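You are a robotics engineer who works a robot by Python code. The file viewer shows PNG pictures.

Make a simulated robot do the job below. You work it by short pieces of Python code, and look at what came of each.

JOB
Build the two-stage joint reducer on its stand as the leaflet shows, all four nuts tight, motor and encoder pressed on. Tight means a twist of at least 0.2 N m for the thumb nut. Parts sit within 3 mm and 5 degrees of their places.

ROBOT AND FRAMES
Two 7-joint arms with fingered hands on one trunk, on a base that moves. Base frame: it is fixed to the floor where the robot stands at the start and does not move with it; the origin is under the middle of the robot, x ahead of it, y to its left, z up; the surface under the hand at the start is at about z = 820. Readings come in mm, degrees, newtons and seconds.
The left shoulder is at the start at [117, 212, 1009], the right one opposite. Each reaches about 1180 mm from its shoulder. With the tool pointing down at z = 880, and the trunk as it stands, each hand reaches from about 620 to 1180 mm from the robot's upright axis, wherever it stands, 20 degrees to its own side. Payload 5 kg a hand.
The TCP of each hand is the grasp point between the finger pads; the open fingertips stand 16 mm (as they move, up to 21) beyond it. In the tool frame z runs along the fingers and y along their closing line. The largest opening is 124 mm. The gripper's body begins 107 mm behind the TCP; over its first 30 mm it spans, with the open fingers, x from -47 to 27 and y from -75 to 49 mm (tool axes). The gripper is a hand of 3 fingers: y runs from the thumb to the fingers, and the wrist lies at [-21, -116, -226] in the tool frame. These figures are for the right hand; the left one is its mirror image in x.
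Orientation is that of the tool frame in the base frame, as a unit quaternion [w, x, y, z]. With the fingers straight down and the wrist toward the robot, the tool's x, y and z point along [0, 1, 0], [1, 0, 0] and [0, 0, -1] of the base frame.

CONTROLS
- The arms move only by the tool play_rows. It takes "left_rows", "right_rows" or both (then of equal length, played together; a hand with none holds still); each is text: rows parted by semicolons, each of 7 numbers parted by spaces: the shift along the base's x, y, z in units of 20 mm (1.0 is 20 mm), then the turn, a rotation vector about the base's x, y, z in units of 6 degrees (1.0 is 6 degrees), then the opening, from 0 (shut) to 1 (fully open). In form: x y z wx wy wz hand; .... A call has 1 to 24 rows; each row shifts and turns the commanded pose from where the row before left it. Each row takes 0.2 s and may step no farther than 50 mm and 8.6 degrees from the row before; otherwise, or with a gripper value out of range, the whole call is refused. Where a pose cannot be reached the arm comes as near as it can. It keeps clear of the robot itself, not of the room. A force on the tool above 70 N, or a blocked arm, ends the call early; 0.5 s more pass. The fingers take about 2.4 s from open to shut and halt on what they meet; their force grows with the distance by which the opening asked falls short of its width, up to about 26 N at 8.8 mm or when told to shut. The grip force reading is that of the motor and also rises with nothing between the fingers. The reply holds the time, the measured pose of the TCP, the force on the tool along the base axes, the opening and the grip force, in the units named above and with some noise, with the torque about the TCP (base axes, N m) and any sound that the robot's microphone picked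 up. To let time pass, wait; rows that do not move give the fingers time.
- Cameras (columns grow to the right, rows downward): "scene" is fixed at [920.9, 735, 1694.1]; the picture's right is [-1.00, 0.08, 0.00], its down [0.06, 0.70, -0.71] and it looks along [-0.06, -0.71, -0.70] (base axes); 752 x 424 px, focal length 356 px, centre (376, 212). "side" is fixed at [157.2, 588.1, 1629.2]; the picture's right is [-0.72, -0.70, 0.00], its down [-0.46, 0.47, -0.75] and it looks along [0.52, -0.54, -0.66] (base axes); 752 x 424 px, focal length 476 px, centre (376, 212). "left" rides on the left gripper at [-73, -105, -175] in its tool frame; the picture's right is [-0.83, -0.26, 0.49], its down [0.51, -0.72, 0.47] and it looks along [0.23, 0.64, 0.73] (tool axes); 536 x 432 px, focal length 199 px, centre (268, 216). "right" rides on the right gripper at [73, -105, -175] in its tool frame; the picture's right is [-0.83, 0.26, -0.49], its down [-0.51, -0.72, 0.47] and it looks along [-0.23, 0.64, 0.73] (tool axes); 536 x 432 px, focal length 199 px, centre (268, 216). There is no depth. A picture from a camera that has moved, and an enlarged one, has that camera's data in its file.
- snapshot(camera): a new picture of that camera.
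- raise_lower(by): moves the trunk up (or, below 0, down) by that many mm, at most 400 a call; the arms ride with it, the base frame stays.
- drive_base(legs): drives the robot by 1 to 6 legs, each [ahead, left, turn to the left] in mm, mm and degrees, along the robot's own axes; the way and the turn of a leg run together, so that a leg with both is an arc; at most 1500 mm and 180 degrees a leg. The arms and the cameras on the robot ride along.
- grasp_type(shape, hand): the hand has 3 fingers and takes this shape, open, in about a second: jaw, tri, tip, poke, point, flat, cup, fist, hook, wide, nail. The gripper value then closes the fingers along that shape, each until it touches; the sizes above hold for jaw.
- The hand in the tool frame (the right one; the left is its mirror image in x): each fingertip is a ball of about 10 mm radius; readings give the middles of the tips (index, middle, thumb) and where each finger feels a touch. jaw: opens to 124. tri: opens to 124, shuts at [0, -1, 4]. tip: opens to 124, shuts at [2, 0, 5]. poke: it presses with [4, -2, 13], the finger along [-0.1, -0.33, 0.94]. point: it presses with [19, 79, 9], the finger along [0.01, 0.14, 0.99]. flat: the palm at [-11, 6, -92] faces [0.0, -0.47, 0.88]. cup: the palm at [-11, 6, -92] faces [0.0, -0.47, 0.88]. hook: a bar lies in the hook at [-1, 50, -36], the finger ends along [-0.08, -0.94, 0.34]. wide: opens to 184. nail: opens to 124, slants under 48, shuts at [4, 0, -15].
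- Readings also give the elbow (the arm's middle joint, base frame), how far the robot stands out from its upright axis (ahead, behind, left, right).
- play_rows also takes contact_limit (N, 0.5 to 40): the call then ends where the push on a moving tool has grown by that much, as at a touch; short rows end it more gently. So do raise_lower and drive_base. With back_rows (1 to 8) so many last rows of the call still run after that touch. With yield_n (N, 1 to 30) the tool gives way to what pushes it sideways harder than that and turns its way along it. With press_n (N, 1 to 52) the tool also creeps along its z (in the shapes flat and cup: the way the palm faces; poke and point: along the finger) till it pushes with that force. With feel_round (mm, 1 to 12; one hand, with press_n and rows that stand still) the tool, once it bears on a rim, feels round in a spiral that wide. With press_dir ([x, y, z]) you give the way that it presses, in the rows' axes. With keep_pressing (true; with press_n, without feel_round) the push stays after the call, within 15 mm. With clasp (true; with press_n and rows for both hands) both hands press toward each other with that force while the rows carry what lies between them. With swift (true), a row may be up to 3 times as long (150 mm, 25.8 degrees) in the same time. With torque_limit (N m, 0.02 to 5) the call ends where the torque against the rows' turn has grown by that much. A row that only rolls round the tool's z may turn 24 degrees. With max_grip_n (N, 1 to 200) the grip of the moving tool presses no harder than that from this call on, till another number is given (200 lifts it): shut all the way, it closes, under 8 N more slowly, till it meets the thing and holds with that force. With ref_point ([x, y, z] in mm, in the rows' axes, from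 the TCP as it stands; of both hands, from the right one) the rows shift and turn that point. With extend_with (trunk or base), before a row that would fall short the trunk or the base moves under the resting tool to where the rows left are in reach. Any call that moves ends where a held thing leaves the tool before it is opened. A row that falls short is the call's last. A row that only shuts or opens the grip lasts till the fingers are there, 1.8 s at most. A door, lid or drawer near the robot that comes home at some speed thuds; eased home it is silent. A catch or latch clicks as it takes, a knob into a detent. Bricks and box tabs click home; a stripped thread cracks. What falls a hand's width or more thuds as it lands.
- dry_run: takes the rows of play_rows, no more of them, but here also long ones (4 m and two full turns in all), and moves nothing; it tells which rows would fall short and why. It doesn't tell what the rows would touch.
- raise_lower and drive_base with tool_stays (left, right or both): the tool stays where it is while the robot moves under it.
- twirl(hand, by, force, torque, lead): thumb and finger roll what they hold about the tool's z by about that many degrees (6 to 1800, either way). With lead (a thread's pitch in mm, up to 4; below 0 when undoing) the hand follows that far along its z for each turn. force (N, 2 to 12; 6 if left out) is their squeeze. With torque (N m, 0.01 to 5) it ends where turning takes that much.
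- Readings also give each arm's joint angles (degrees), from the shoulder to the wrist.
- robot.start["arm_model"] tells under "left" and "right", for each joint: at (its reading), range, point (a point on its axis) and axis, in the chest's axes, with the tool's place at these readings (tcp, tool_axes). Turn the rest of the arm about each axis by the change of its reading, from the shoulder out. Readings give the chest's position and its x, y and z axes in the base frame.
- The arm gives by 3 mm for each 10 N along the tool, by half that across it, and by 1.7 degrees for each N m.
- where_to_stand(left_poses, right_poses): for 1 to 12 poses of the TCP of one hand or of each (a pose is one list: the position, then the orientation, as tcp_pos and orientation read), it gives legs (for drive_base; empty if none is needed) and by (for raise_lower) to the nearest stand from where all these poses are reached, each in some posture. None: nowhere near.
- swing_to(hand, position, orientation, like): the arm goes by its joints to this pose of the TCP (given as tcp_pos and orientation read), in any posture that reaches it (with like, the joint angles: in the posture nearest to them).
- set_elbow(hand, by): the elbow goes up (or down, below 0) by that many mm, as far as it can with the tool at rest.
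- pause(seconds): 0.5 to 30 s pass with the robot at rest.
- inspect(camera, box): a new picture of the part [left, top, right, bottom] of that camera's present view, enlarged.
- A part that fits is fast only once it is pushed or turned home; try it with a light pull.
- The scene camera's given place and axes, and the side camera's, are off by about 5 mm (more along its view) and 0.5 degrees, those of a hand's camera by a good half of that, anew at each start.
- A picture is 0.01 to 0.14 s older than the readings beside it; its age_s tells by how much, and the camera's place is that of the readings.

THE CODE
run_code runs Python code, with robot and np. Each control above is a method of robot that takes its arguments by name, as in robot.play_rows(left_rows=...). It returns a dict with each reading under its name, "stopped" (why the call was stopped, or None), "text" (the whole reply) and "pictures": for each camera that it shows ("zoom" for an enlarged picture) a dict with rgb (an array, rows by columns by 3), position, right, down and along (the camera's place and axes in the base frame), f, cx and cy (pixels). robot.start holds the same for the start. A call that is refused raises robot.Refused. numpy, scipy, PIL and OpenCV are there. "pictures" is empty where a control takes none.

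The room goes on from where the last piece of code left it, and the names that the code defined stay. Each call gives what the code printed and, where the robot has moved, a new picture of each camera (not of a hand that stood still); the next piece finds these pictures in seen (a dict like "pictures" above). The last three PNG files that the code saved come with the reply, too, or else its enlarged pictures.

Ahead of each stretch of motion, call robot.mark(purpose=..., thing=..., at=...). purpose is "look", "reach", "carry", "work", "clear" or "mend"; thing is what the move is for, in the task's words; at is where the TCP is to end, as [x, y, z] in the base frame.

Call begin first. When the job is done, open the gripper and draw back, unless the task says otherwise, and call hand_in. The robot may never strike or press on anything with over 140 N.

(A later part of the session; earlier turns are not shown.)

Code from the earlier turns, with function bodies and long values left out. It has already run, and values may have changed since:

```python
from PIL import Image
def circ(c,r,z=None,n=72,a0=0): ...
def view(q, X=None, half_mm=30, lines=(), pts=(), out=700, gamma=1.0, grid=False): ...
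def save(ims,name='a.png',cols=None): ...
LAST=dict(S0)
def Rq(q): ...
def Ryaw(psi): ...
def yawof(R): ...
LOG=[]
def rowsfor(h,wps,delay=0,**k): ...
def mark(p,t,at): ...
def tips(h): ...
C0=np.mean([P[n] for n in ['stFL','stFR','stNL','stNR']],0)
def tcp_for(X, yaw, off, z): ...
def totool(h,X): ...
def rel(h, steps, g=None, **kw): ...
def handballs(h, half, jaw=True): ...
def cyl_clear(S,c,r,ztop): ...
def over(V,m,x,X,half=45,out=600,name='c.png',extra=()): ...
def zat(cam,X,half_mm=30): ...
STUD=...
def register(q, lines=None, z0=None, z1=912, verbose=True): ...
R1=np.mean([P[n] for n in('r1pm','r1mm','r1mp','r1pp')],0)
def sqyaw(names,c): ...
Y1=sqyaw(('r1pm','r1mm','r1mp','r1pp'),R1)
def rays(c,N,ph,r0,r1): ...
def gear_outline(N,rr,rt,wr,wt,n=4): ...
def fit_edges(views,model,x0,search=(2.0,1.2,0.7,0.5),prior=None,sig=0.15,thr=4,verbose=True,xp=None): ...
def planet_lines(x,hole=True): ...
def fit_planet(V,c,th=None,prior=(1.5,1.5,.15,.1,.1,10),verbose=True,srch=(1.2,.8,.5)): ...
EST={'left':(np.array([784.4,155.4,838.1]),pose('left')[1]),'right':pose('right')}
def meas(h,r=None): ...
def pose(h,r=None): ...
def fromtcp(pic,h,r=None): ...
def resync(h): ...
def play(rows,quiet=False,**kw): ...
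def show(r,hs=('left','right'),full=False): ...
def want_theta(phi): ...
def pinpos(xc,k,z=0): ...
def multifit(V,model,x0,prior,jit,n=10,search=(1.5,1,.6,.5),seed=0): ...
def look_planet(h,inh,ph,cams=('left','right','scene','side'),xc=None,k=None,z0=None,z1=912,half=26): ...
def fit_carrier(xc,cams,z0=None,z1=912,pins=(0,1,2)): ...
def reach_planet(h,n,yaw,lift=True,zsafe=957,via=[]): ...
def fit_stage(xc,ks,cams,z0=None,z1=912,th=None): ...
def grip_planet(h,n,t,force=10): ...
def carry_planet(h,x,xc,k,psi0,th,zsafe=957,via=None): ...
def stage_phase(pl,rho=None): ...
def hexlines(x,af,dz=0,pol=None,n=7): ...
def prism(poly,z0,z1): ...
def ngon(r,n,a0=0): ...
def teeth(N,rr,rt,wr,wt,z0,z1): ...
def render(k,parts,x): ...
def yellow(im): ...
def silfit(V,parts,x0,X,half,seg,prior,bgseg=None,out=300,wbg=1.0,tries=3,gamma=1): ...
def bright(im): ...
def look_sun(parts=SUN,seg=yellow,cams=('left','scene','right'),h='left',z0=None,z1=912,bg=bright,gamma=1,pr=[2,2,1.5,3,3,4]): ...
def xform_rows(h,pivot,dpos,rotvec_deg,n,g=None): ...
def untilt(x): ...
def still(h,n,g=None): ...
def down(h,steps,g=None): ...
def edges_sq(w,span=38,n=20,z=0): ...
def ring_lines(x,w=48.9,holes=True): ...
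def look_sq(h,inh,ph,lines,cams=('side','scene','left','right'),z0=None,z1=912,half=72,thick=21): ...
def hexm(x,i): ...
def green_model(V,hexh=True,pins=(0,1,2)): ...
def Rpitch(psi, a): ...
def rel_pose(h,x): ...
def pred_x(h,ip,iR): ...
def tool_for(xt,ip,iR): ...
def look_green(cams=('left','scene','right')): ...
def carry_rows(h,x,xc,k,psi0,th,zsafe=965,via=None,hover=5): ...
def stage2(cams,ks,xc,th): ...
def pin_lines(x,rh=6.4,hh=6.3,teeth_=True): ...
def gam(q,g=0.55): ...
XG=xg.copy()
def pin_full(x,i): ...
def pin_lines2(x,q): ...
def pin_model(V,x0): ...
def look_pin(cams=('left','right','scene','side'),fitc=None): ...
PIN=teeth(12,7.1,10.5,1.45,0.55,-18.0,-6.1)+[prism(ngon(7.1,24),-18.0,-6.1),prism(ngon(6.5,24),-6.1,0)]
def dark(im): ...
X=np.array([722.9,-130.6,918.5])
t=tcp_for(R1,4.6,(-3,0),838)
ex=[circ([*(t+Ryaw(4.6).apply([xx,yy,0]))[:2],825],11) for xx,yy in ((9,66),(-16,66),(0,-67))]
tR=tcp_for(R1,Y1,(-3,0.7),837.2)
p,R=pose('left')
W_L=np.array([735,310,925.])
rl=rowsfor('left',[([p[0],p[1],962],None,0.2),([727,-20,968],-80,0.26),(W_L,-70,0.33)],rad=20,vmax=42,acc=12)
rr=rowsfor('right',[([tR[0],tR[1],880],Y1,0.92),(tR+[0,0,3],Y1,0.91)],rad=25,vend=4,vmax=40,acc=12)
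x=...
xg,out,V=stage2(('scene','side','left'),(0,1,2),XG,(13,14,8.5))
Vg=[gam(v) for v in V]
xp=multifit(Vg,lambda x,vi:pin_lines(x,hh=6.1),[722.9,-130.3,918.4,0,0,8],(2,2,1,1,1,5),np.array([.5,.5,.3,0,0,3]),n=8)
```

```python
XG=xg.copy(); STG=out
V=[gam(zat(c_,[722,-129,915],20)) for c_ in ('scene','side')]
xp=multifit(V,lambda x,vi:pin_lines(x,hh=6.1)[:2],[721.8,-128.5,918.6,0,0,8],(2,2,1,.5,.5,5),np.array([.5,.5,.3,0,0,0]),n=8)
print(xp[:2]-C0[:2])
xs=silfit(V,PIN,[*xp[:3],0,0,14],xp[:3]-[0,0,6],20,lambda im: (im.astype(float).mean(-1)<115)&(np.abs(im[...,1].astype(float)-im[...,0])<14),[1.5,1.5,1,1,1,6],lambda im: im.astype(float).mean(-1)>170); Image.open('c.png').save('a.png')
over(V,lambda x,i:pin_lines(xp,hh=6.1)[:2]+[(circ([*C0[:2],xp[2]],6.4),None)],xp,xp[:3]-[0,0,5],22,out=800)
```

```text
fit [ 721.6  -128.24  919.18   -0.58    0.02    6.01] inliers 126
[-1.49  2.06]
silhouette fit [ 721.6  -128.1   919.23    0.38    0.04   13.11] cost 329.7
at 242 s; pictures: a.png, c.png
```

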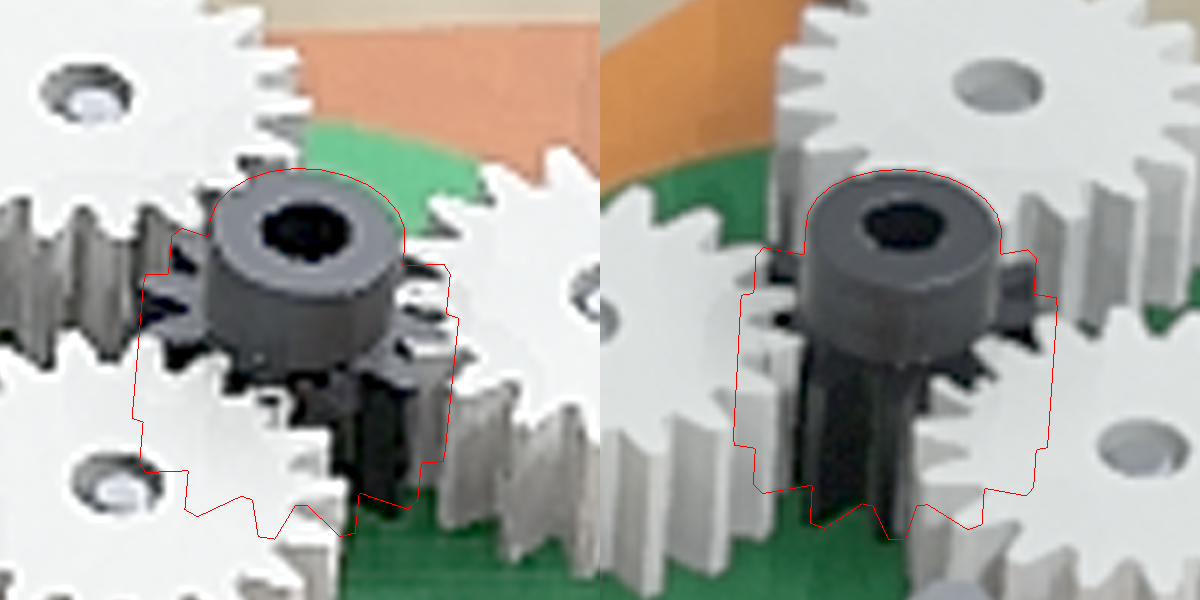

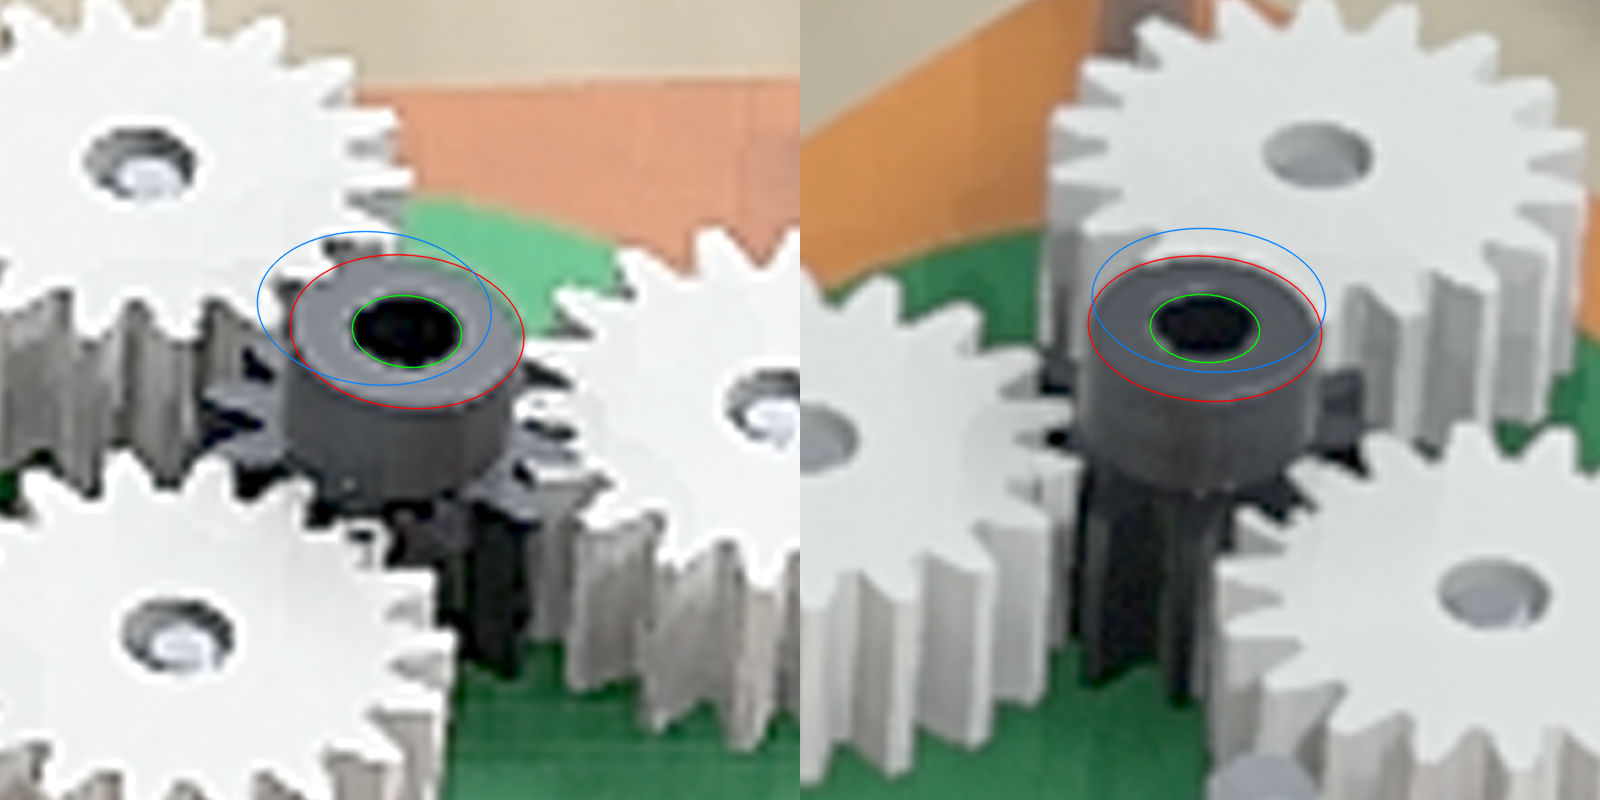

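```python
XPN=xp.copy(); u=(C0[:2]-xp[:2]); dist=np.linalg.norm(u); u/=dist
Rn=Rpitch(-75,-10); thumb=np.array([0,-24.3,3.6])
tb=np.array([*(xp[:2]-u*18.8),924.8]); tN=tb-Rn.apply(thumb); print(tN,Rn.apply([0,1,0]))
S=handballs('left',24,False); S=np.c_[tN+[*(u*6),0]+Rn.apply(S[:,:3]),S[:,3]]; print('stud clearance',[round(cyl_clear(S,s,3,930),1) for s in STUD.values()])
mark('mend','pinion',tN+[*(u*6),0])
rows=rowsfor('left',[([tN[0]+2,tN[1]+130,966],-73,0.24),([tN[0],tN[1],962],Rn,0.22),(tN+[0,0,2],Rn,0.22)],rad=20,vend=3,vmax=42,acc=12)
r=play({'left':rows}); print(tips('left'),LAST['left_fingertips'])
def look_hub(x0,cams=('scene','side','left'),draw=True):
    V=[gam(register(zat(c_,x0[:3],62),z0=897,verbose=False) if c_ in('left','right') else zat(c_,x0[:3],25)) for c_ in cams]
    x=multifit(V,lambda x,vi:pin_lines(x,hh=6.1)[:2],x0,(2,2,.3,.5,.5,5),np.array([.7,.7,0,0,0,0]),n=10)
    print('off axis',x[:2]-C0[:2]); th=tips('left')[2]
    over(V,lambda x,i:pin_lines(x,hh=6.1)[:2]+[(circ([*C0[:2],x[2]],6.4),None)]+([(circ(th,10),None)] if draw else []),x,x[:3],32); return x
x=look_hub(xp)
```

```text
[ 716.62 -135.51  932.56] [ 0.25 -0.95  0.17]
stud clearance [np.float64(37.6), np.float64(20.9), np.float64(14.7), np.float64(28.9)]
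t=245.3 stopped=None
 left pos [ 718.4 -133.7  933.4] (est [ 717.25 -134.88  934.16]) yaw -74.8 tilt(2.7,-9.6) F [-0.4, 0.5, 0.1] T [0.0, 0.01, 0.05] w 28.8 gf 0.0
[[ 722.29 -158.93  933.8 ]
 [ 726.32 -117.56  989.72]
 [ 711.83 -112.9   927.13]] [[-1.4, 24.1, 4.6], [13.3, -4.5, -57.2], [0.5, -23.5, 3.0]]
fit [ 721.45 -129.03  918.53   -0.53    0.08    6.95] inliers 109
off axis [-1.64  1.27]
at 245 s; pictures: scene, left, side, c.png
```

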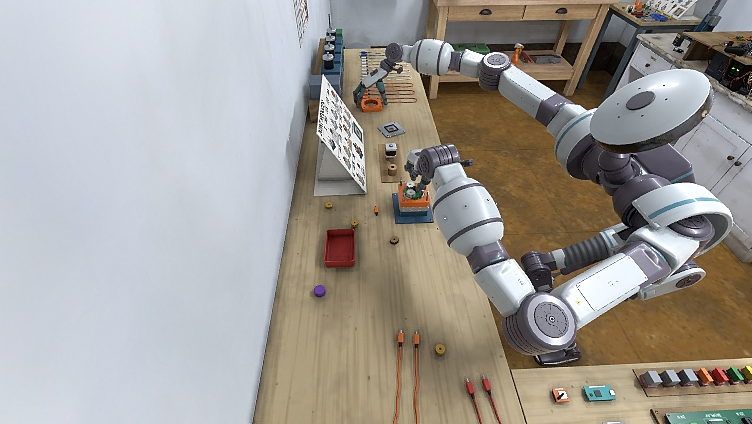

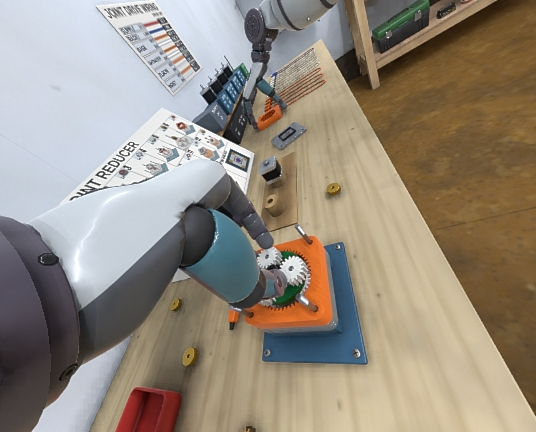

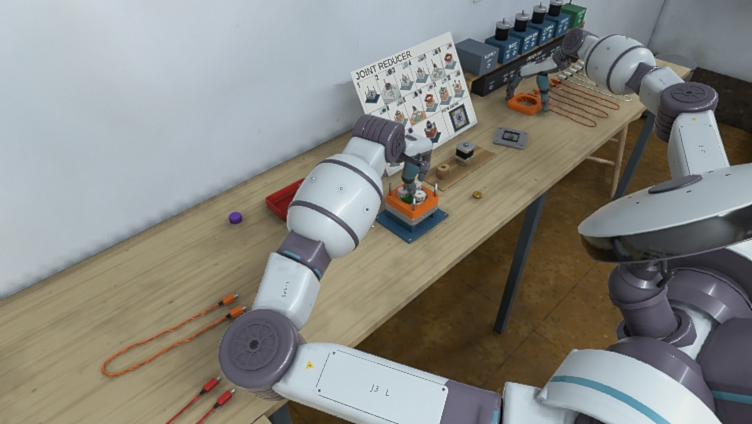

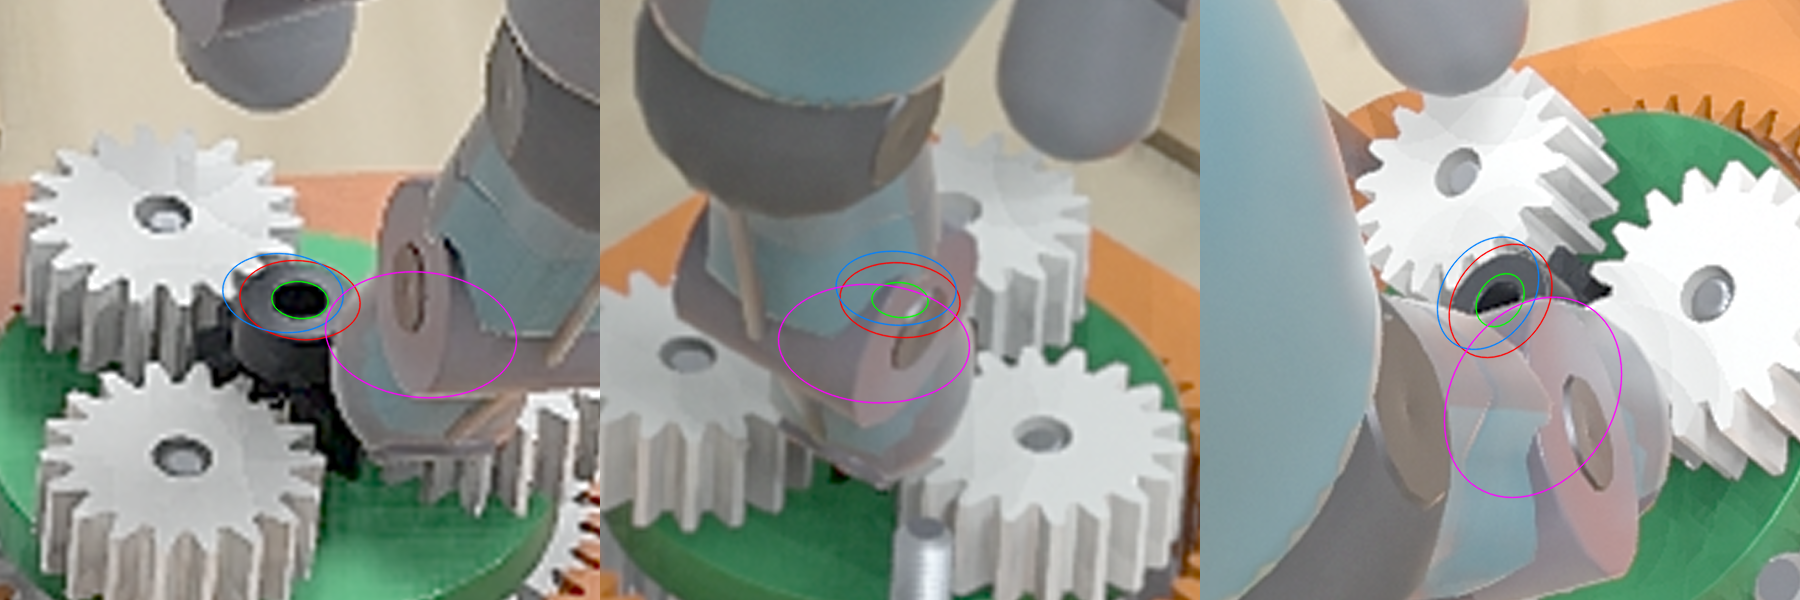

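```python
u=np.array([0.68,-0.73])
r=rel('left',[(-0.3,-0.3,-1.5),(u[0]*1.4,u[1]*1.4,0),(u[0]*1.3,u[1]*1.3,0),(u[0]*1.0,u[1]*1.0,0)],contact_limit=2)
print(tips('left')[2])
x=look_hub(np.array([722,-129.5,918.7,0,0,8]),cams=('scene','left'))
```

```text
t=246.4 stopped=None
 left pos [ 719.8 -137.1  931.9] (est [ 719.58 -137.61  932.39]) yaw -74.8 tilt(2.6,-9.4) F [0.2, -0.1, -0.1] T [-0.01, 0.0, 0.02] w 28.8 gf 0.0
[ 714.14 -115.63  925.39]
fit [ 721.53 -129.26  918.38   -0.22   -0.01    2.6 ] inliers 83
off axis [-1.56  1.04]
at 246 s; pictures: scene, side, c.png
```

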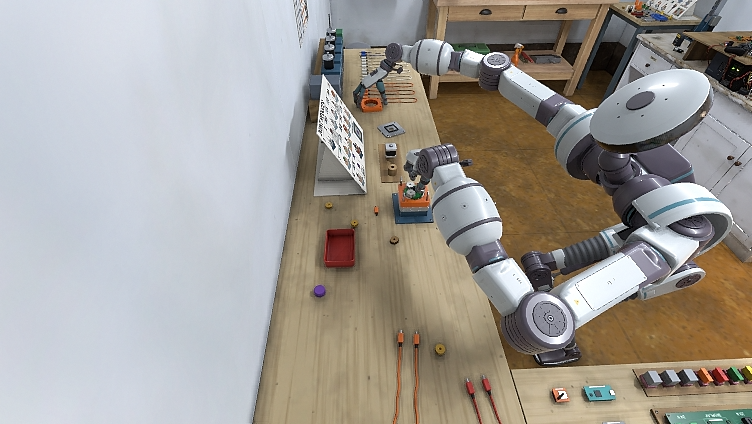

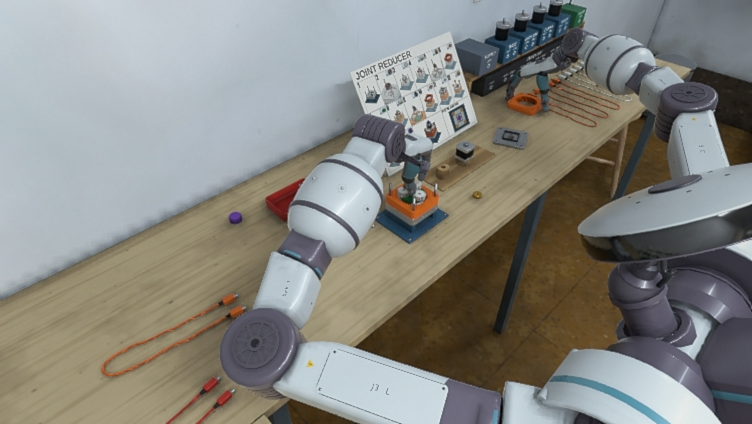

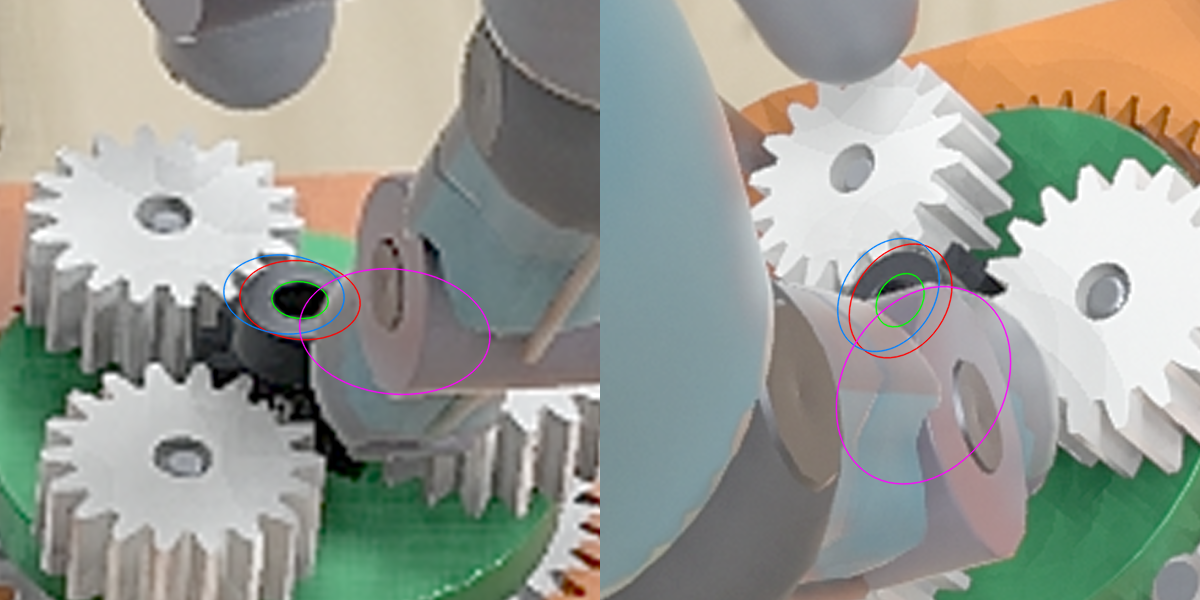

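```python
r=rel('left',[(-1.2,-1.6,-0.6),(-0.6,-1.6,-0.2),(0.3,-1.2,0),(0.5,-0.6,0)],contact_limit=2)
print(tips('left')[2])
def hub_scene(x0):
    V=[gam(zat('scene',x0[:3],22))]
    x=multifit(V,lambda x,vi:pin_lines(x,hh=6.1)[:2],x0,(2,2,.01,.1,.1,5),np.array([.8,.8,0,0,0,0]),n=12)
    print('off axis',x[:2]-C0[:2]); V.append(gam(zat('left',x0[:3],40)))
    over(V,lambda x,i:pin_lines(x,hh=6.1)[:2]+[(circ([*C0[:2],x[2]],6.4),None)],x,x[:3],32); return x
x=hub_scene(np.array([722.3,-129.6,918.75,0,0,8]))
```

```text
t=247.5 stopped=None
 left pos [ 717.5 -142.   931.6] (est [ 718.2  -142.39  931.59]) yaw -74.8 tilt(2.6,-9.4) F [-0.6, 0.2, -0.6] T [0.01, -0.01, 0.02] w 28.8 gf 0.2
[ 711.88 -120.25  924.54]
fit [ 721.46 -129.98  918.75    0.     -0.01    8.64] inliers 65
off axis [-1.63  0.33]
at 248 s; pictures: scene, left, side, c.png
```

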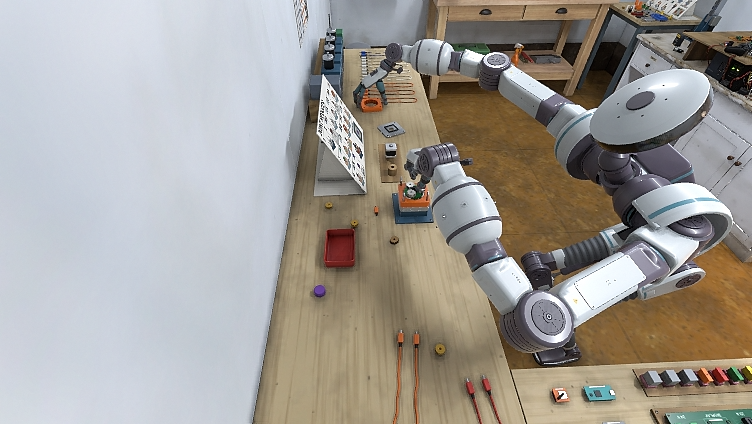

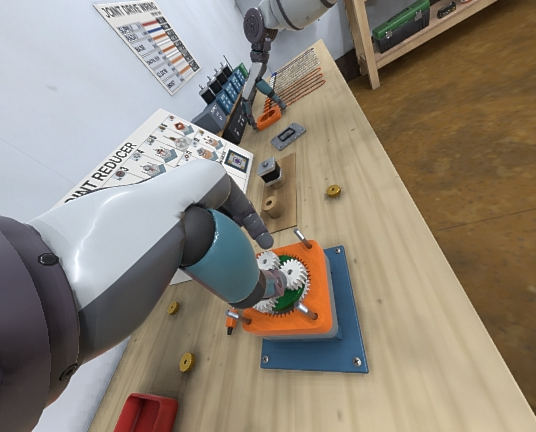

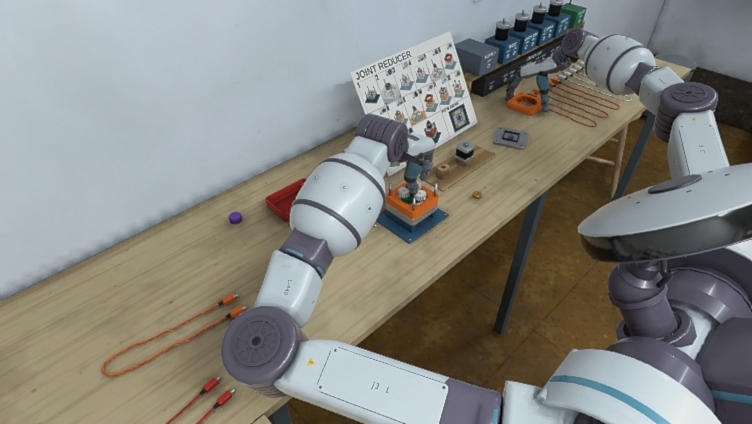

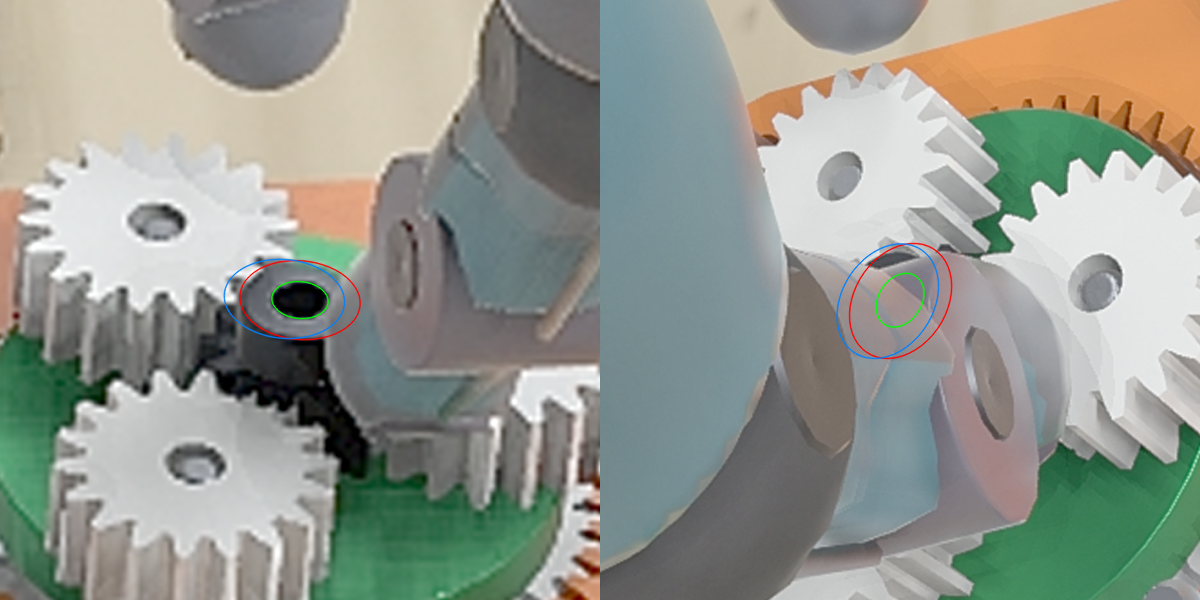

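```python
r=rel('left',[(0.9,0.1,0.3),(0.9,0,0.1),(0.4,0,0)],contact_limit=2)
print(tips('left')[2])
xg,out,V=stage2(('scene','side','left'),(0,1,2),np.array([722.8,-130.6,900.3,0,0,56.5]),(16,18,13)); Image.open('c.png').save('a.png')
x=hub_scene(np.array([722.6,-130.2,918.75,0,0,8]))
```

```text
t=248.5 stopped=None
 left pos [ 718.5 -144.2  931.6] (est [ 719.74 -142.96  931.86]) yaw -74.8 tilt(2.6,-9.4) F [0.3, 0.8, 0.5] T [0.0, -0.01, 0.03] w 28.8 gf 0.1
  left_touch: [None, None, [3.6, -20.6, 10.6]]
[ 713.41 -120.81  924.81]
fit [ 735.05 -111.84  912.53   -0.32    0.08   17.15] inliers 306
fit [ 699.93 -130.46  912.66   -0.46    1.25   16.64] inliers 284
fit [ 733.46 -151.25  912.33    0.04    0.81   13.78] inliers 298
carrier [ 722.81 -131.18  900.3     0.      0.     57.94] off axis [-0.28 -0.88]
fit [ 722.67 -131.71  918.75    0.02   -0.03   27.99] inliers 60
off axis [-0.42 -1.4 ]
at 249 s; pictures: scene, side, a.png, c.png
```

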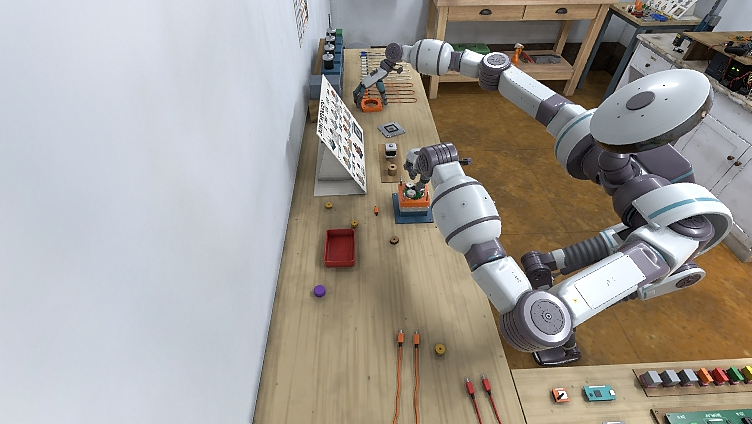

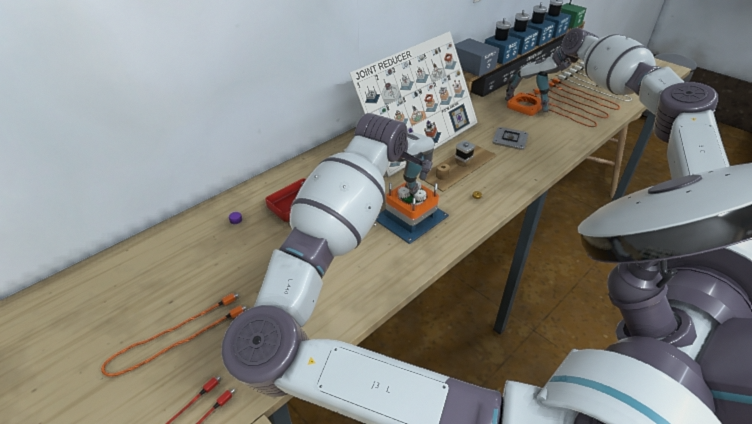

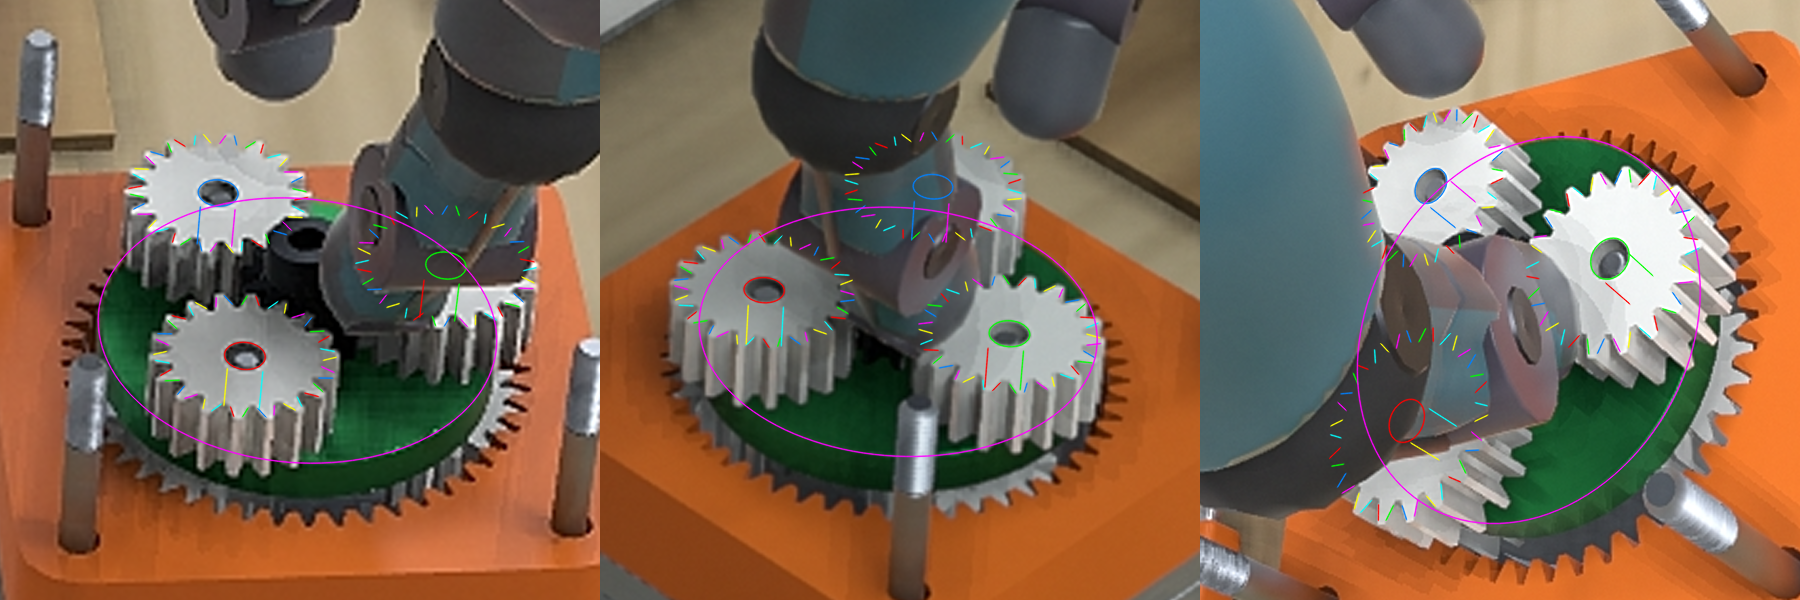

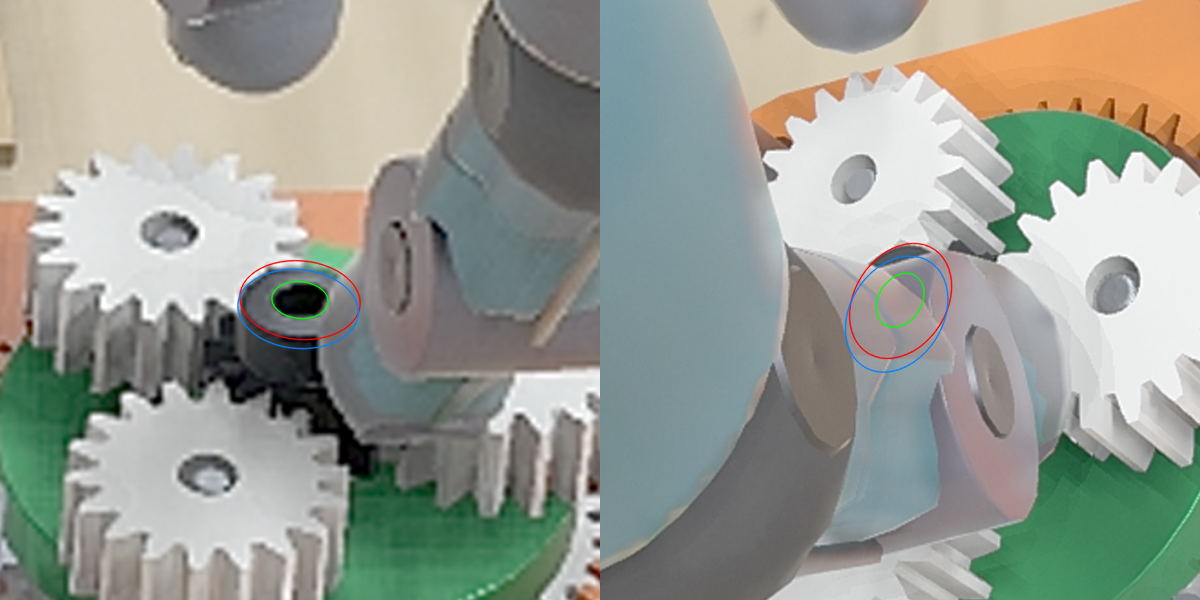

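```python
mark('clear','pinion',W_L)
p,R=pose('left')
rl=[[0.1/20,0.8/20,0,0,0,0,0.22],[0,0.8/20,0,0,0,0,0.22]]
EST['left']=(p+[0.1,1.6,0],R)
rl+=rowsfor('left',[([p[0]-1,p[1]+5,964],None,0.22),([727,-10,968],-73,0.26),(W_L,-70,0.33)],rad=20,vmax=42,acc=10)
EST['left']=(p,R)
r=play({'left':rl})
xg,out,V=stage2(('scene','side'),(0,1,2),np.array([722.8,-130.8,900.3,0,0,57.5]),(17,17,14)); Image.open('c.png').save('a.png')
V=[gam(zat(c_,[722,-129,915],20)) for c_ in ('scene','side')]
xp=multifit(V,lambda x,vi:pin_lines(x,hh=6.1)[:2],[722.7,-131,918.8,0,0,8],(2,2,1,.5,.5,5),np.array([.5,.5,.3,0,0,0]),n=8)
print(xp[:2]-C0[:2])
over(V,lambda x,i:pin_lines(xp,hh=6.1)[:2]+[(circ([*C0[:2],xp[2]],6.4),None)],xp,xp[:3]-[0,0,5],22,out=600)
```

```text
t=252.4 stopped=None
 left pos [732.9 312.2 923.5] (est [734.26 310.77 924.48]) yaw -70.2 tilt(0.1,0.0) F [-0.3, -0.2, 0.0] T [0.0, -0.01, -0.03] w 40.0 gf 0.2
fit [ 735.11 -111.82  912.5    -0.48    0.47   17.06] inliers 269
fit [ 700.09 -130.23  912.51    0.06    0.62   16.87] inliers 267
fit [ 733.43 -151.21  912.42   -0.3     0.68   13.73] inliers 264
carrier [ 722.88 -131.09  900.3     0.      0.     57.7 ] off axis [-0.21 -0.78]
fit [ 722.57 -130.66  919.26   -0.15   -1.61    7.15] inliers 130
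[-0.52 -0.36]
at 252 s; pictures: scene, left, side, a.png, c.png
```

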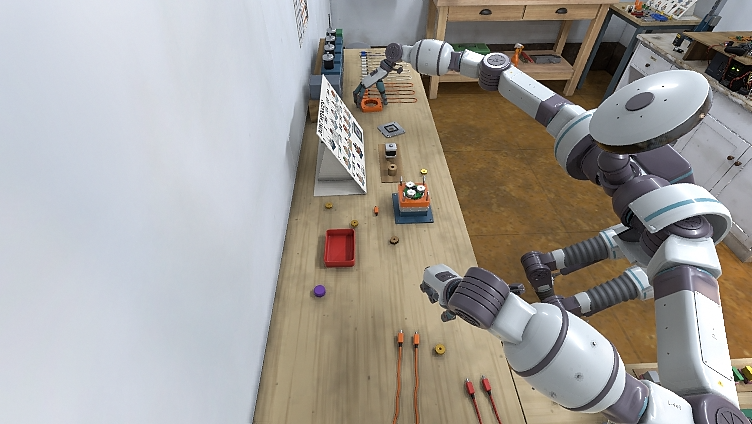

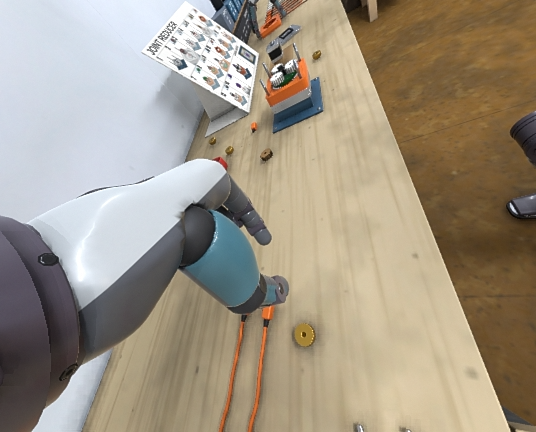

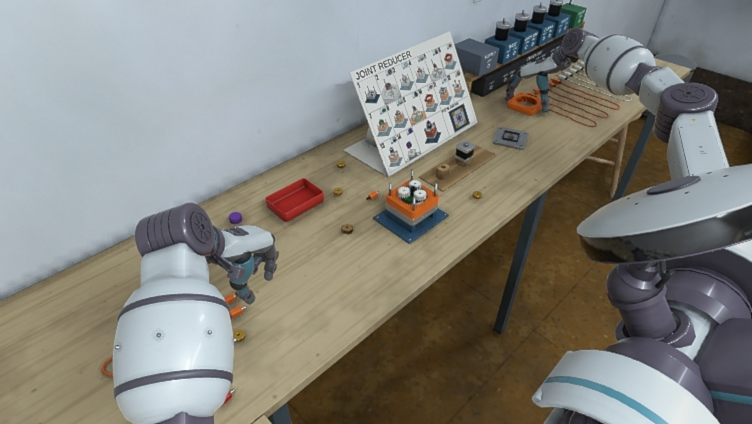

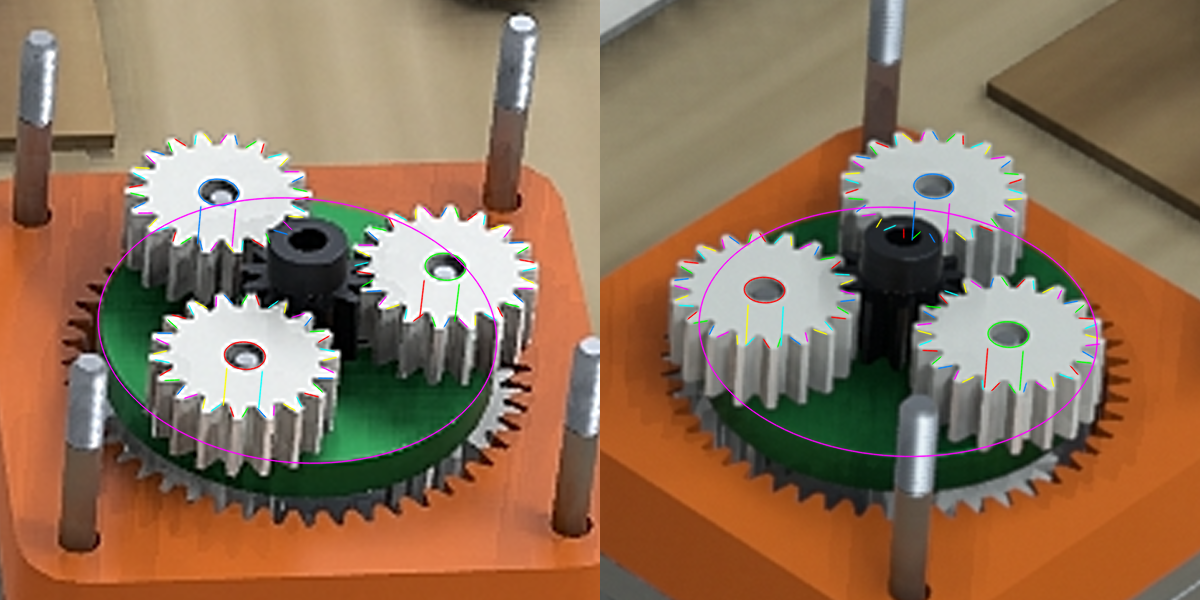

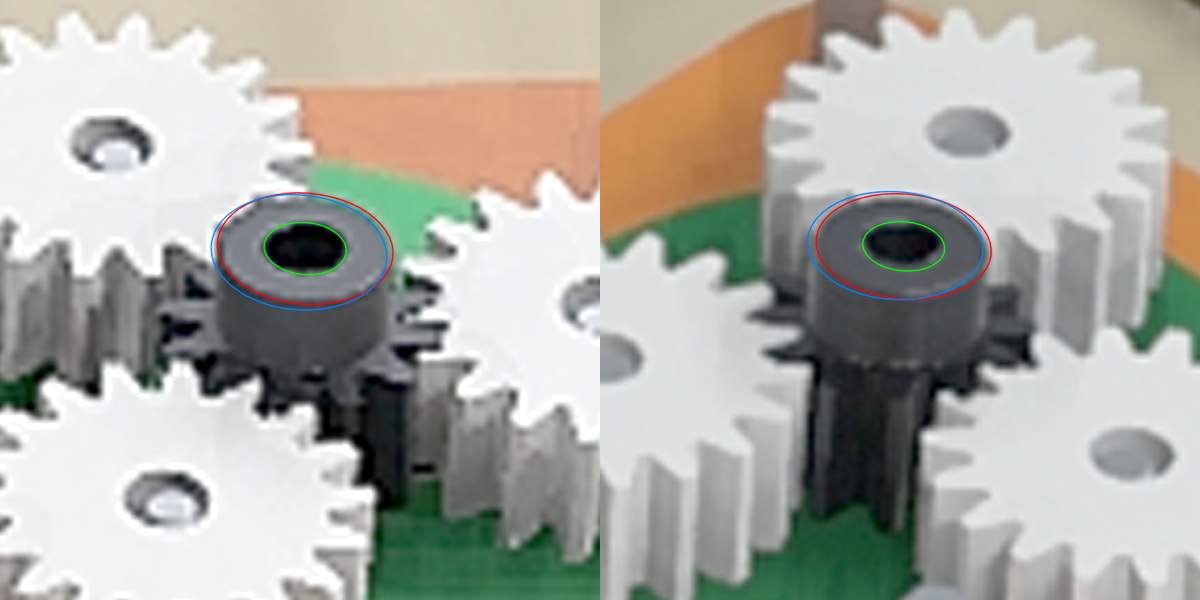

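```python
XG=xg.copy(); STG=out; XPN=xp.copy()
mark('reach','second ring',tR)
r=rel('right',[(0.6,-0.1,-2.0,0,0.88),(0.3,0,-1.1,0,0.85),(0,0,0,0,0),(0,0,0,0,0)],max_grip_n=18)
V=[zat(c_,R1,75) for c_ in ('right','side','scene')]
x=multifit(V[:1],lambda x,i:ring_lines(x,49),[*R1,0,0,Y1],(3,3,.2,.3,.3,2),np.array([1,1,0,0,0,.5]),n=4,search=(2.5,1.5,1,.6,.5))
inhR=totool('right',x[:3]); phR=x[5]-yawof(pose('right')[1]); print('seen',inhR,phR); over(V,lambda x,i:ring_lines(x,49),x,R1,80)
```

```text
t=254.0 stopped=None
 right pos [ 816.9 -845.3  837.4] (est [ 816.91 -845.36  837.18]) yaw 4.5 tilt(0.2,-0.2) F [0.7, 0.2, 0.3] T [0.02, -0.12, -0.04] w 110.0 gf 12.0
  right_mean force: [0.33, 0.22, 1.05]
  right_touch: [[9.4, 47.8, -3.9], None, [0.5, -51.2, -2.0]]
fit [ 813.13 -847.68  840.87    0.71    0.64    3.31] inliers 42
seen [-2.03 -3.94 -3.69] -1.1850580892500044
at 254 s; pictures: scene, right, side, c.png
```

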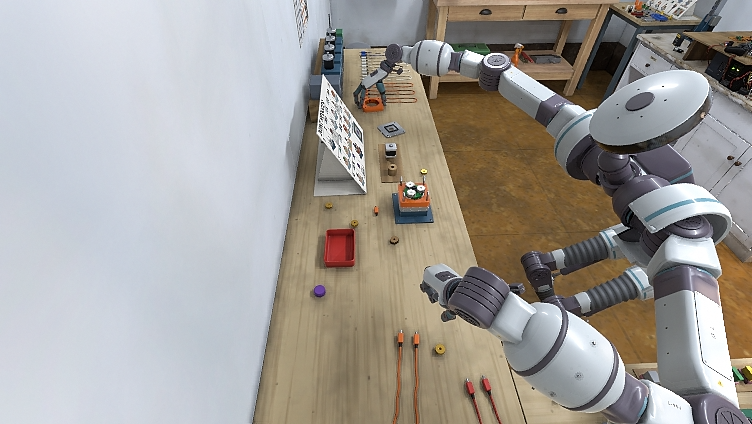

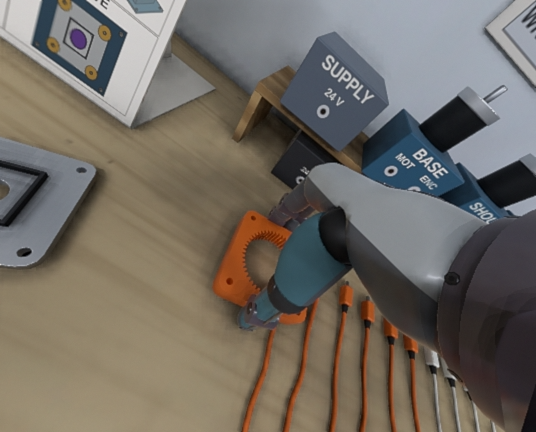

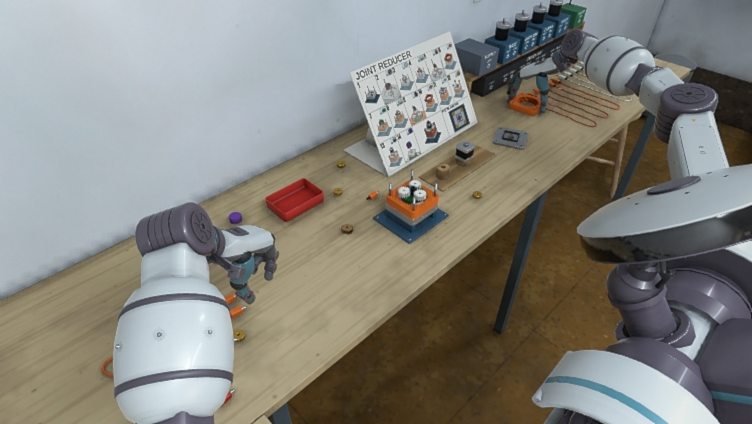

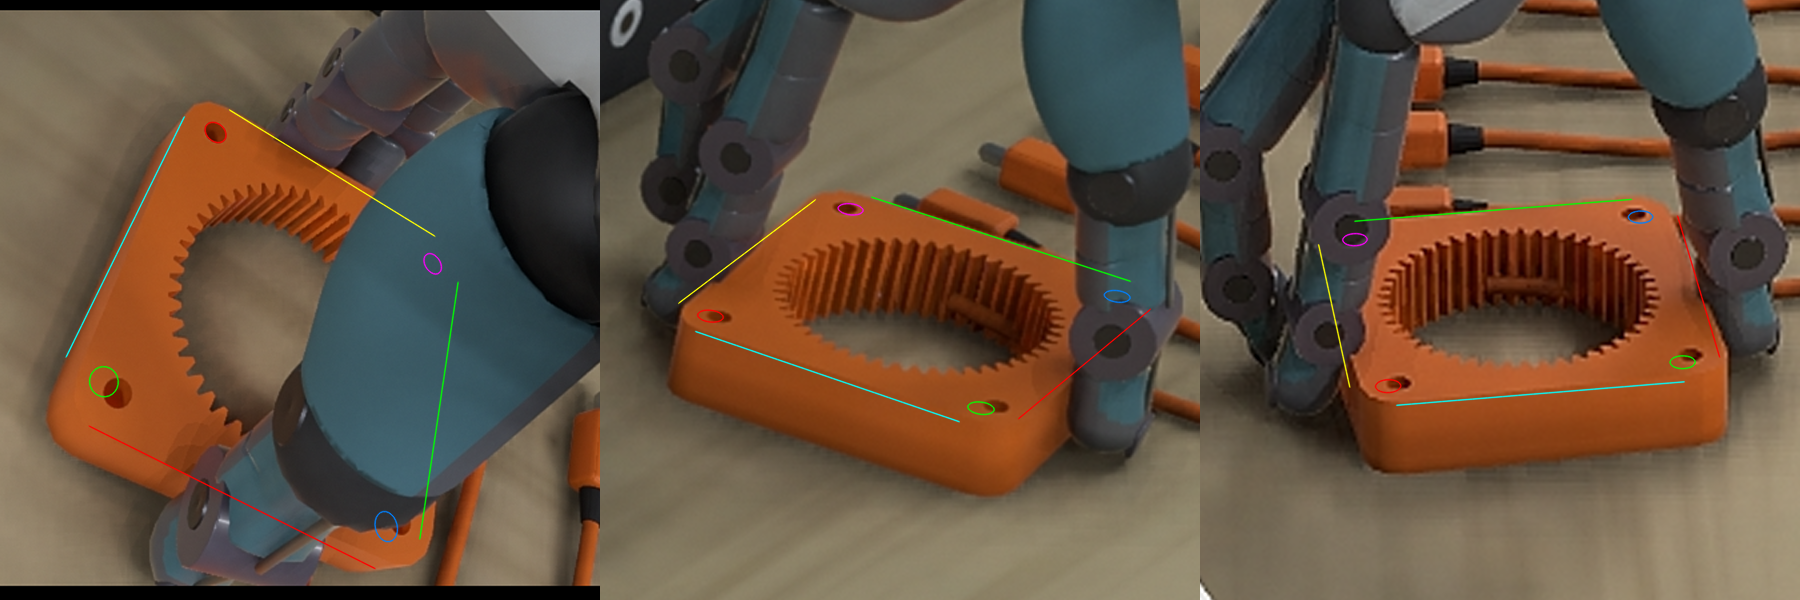

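```python
print(LAST['right_fingertips'],LOG[-3]['right_fingertips'])
print([l['right_fingertips'] for l in LOG if 'right_fingertips' in l and 108<l['time_s']<117])
print(LAST['text'])
V=[zat(c_,[872,-850,835],45) for c_ in ('side','scene','right')]
save([view(k,[872,-850,835],45,out=600,gamma=.7)[0] for k in V],'c.png',3)
```

```text
[[8.0, 57.5, 8.3], [-15.6, 61.2, 4.8], [-0.4, -60.5, 4.5]] [[8.2, 65.9, 5.0], [-16.3, 65.1, 4.5], [0.3, -68.6, 3.7]]
[[[9.8, 64.0, 5.1], [-15.4, 65.2, 4.8], [0.2, -67.2, 3.3]], [[8.7, 56.8, 5.6], [-14.6, 57.0, 5.3], [-0.6, -55.9, 4.5]], [[7.5, 57.5, 6.3], [-15.7, 56.5, 5.7], [-0.6, -55.6, 4.2]], [[7.5, 57.5, 6.3], [-15.7, 56.5, 5.7], [-0.6, -55.6, 4.2]]]
time_s: 254.0
left_tcp_pos: [732.9, 311.9, 923.4]
left_orientation: [0.0, 0.985, 0.172, 0.001]
left_ft_force: [-0.2, 0.3, 0.1]
left_mean force: [-0.08, -0.15, 0.04]
left_ft_torque: [-0.01, -0.01, -0.01]
left_grip_width: 40.0
left_finger_force: 0.0
left_shape: tip
left_fingertips: [[-0.7, 30.1, 5.1], [13.3, -4.5, -57.2], [0.2, -31.8, 1.8]]
left_joint angles: [121.5, 64.5, -62.2, 99.5, 110.8, -79.9, -34.1]
left_elbow: [350.2, 629.2, 995.8]
right_tcp_pos: [816.9, -845.3, 837.4]
right_orientation: [0.002, 0.679, 0.734, 0.0]
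right_ft_force: [0.7, 0.2, 0.3]
right_mean force: [0.33, 0.22, 1.05]
right_ft_torque: [0.02, -0.12, -0.04]
right_grip_width: 110.0
right_finger_force: 12.0
right_shape: jaw
right_fingertips: [[8.0, 57.5, 8.3], [-15.6, 61.2, 4.8], [-0.4, -60.5, 4.5]]
right_touch: [[9.4, 47.8, -3.9], -, [0.5, -51.2, -2.0]]
right_joint angles: [-30.4, 113.3, 59.8, 41.3, 126.4, -57.5, -39.2]
right_elbow: [328.8, -637.3, 1070.0]
right joints allow a turn about the tool's z of: [130.0, -10.0]
trunk travel left (down, up): [-203.0, 360.0]
robot x, y, heading: [-0.1, 1.8, -0.1]
stands out: [911.0, 304.0, 718.0, 941.0]
chest position: [101.9, 0.3, 1025.8]
chest axes: [[0.7676, -0.0001, -0.6409], [0.0, 1.0, -0.0001], [0.6409, 0.0001, 0.7676]]
at 254 s; pictures: c.png
```

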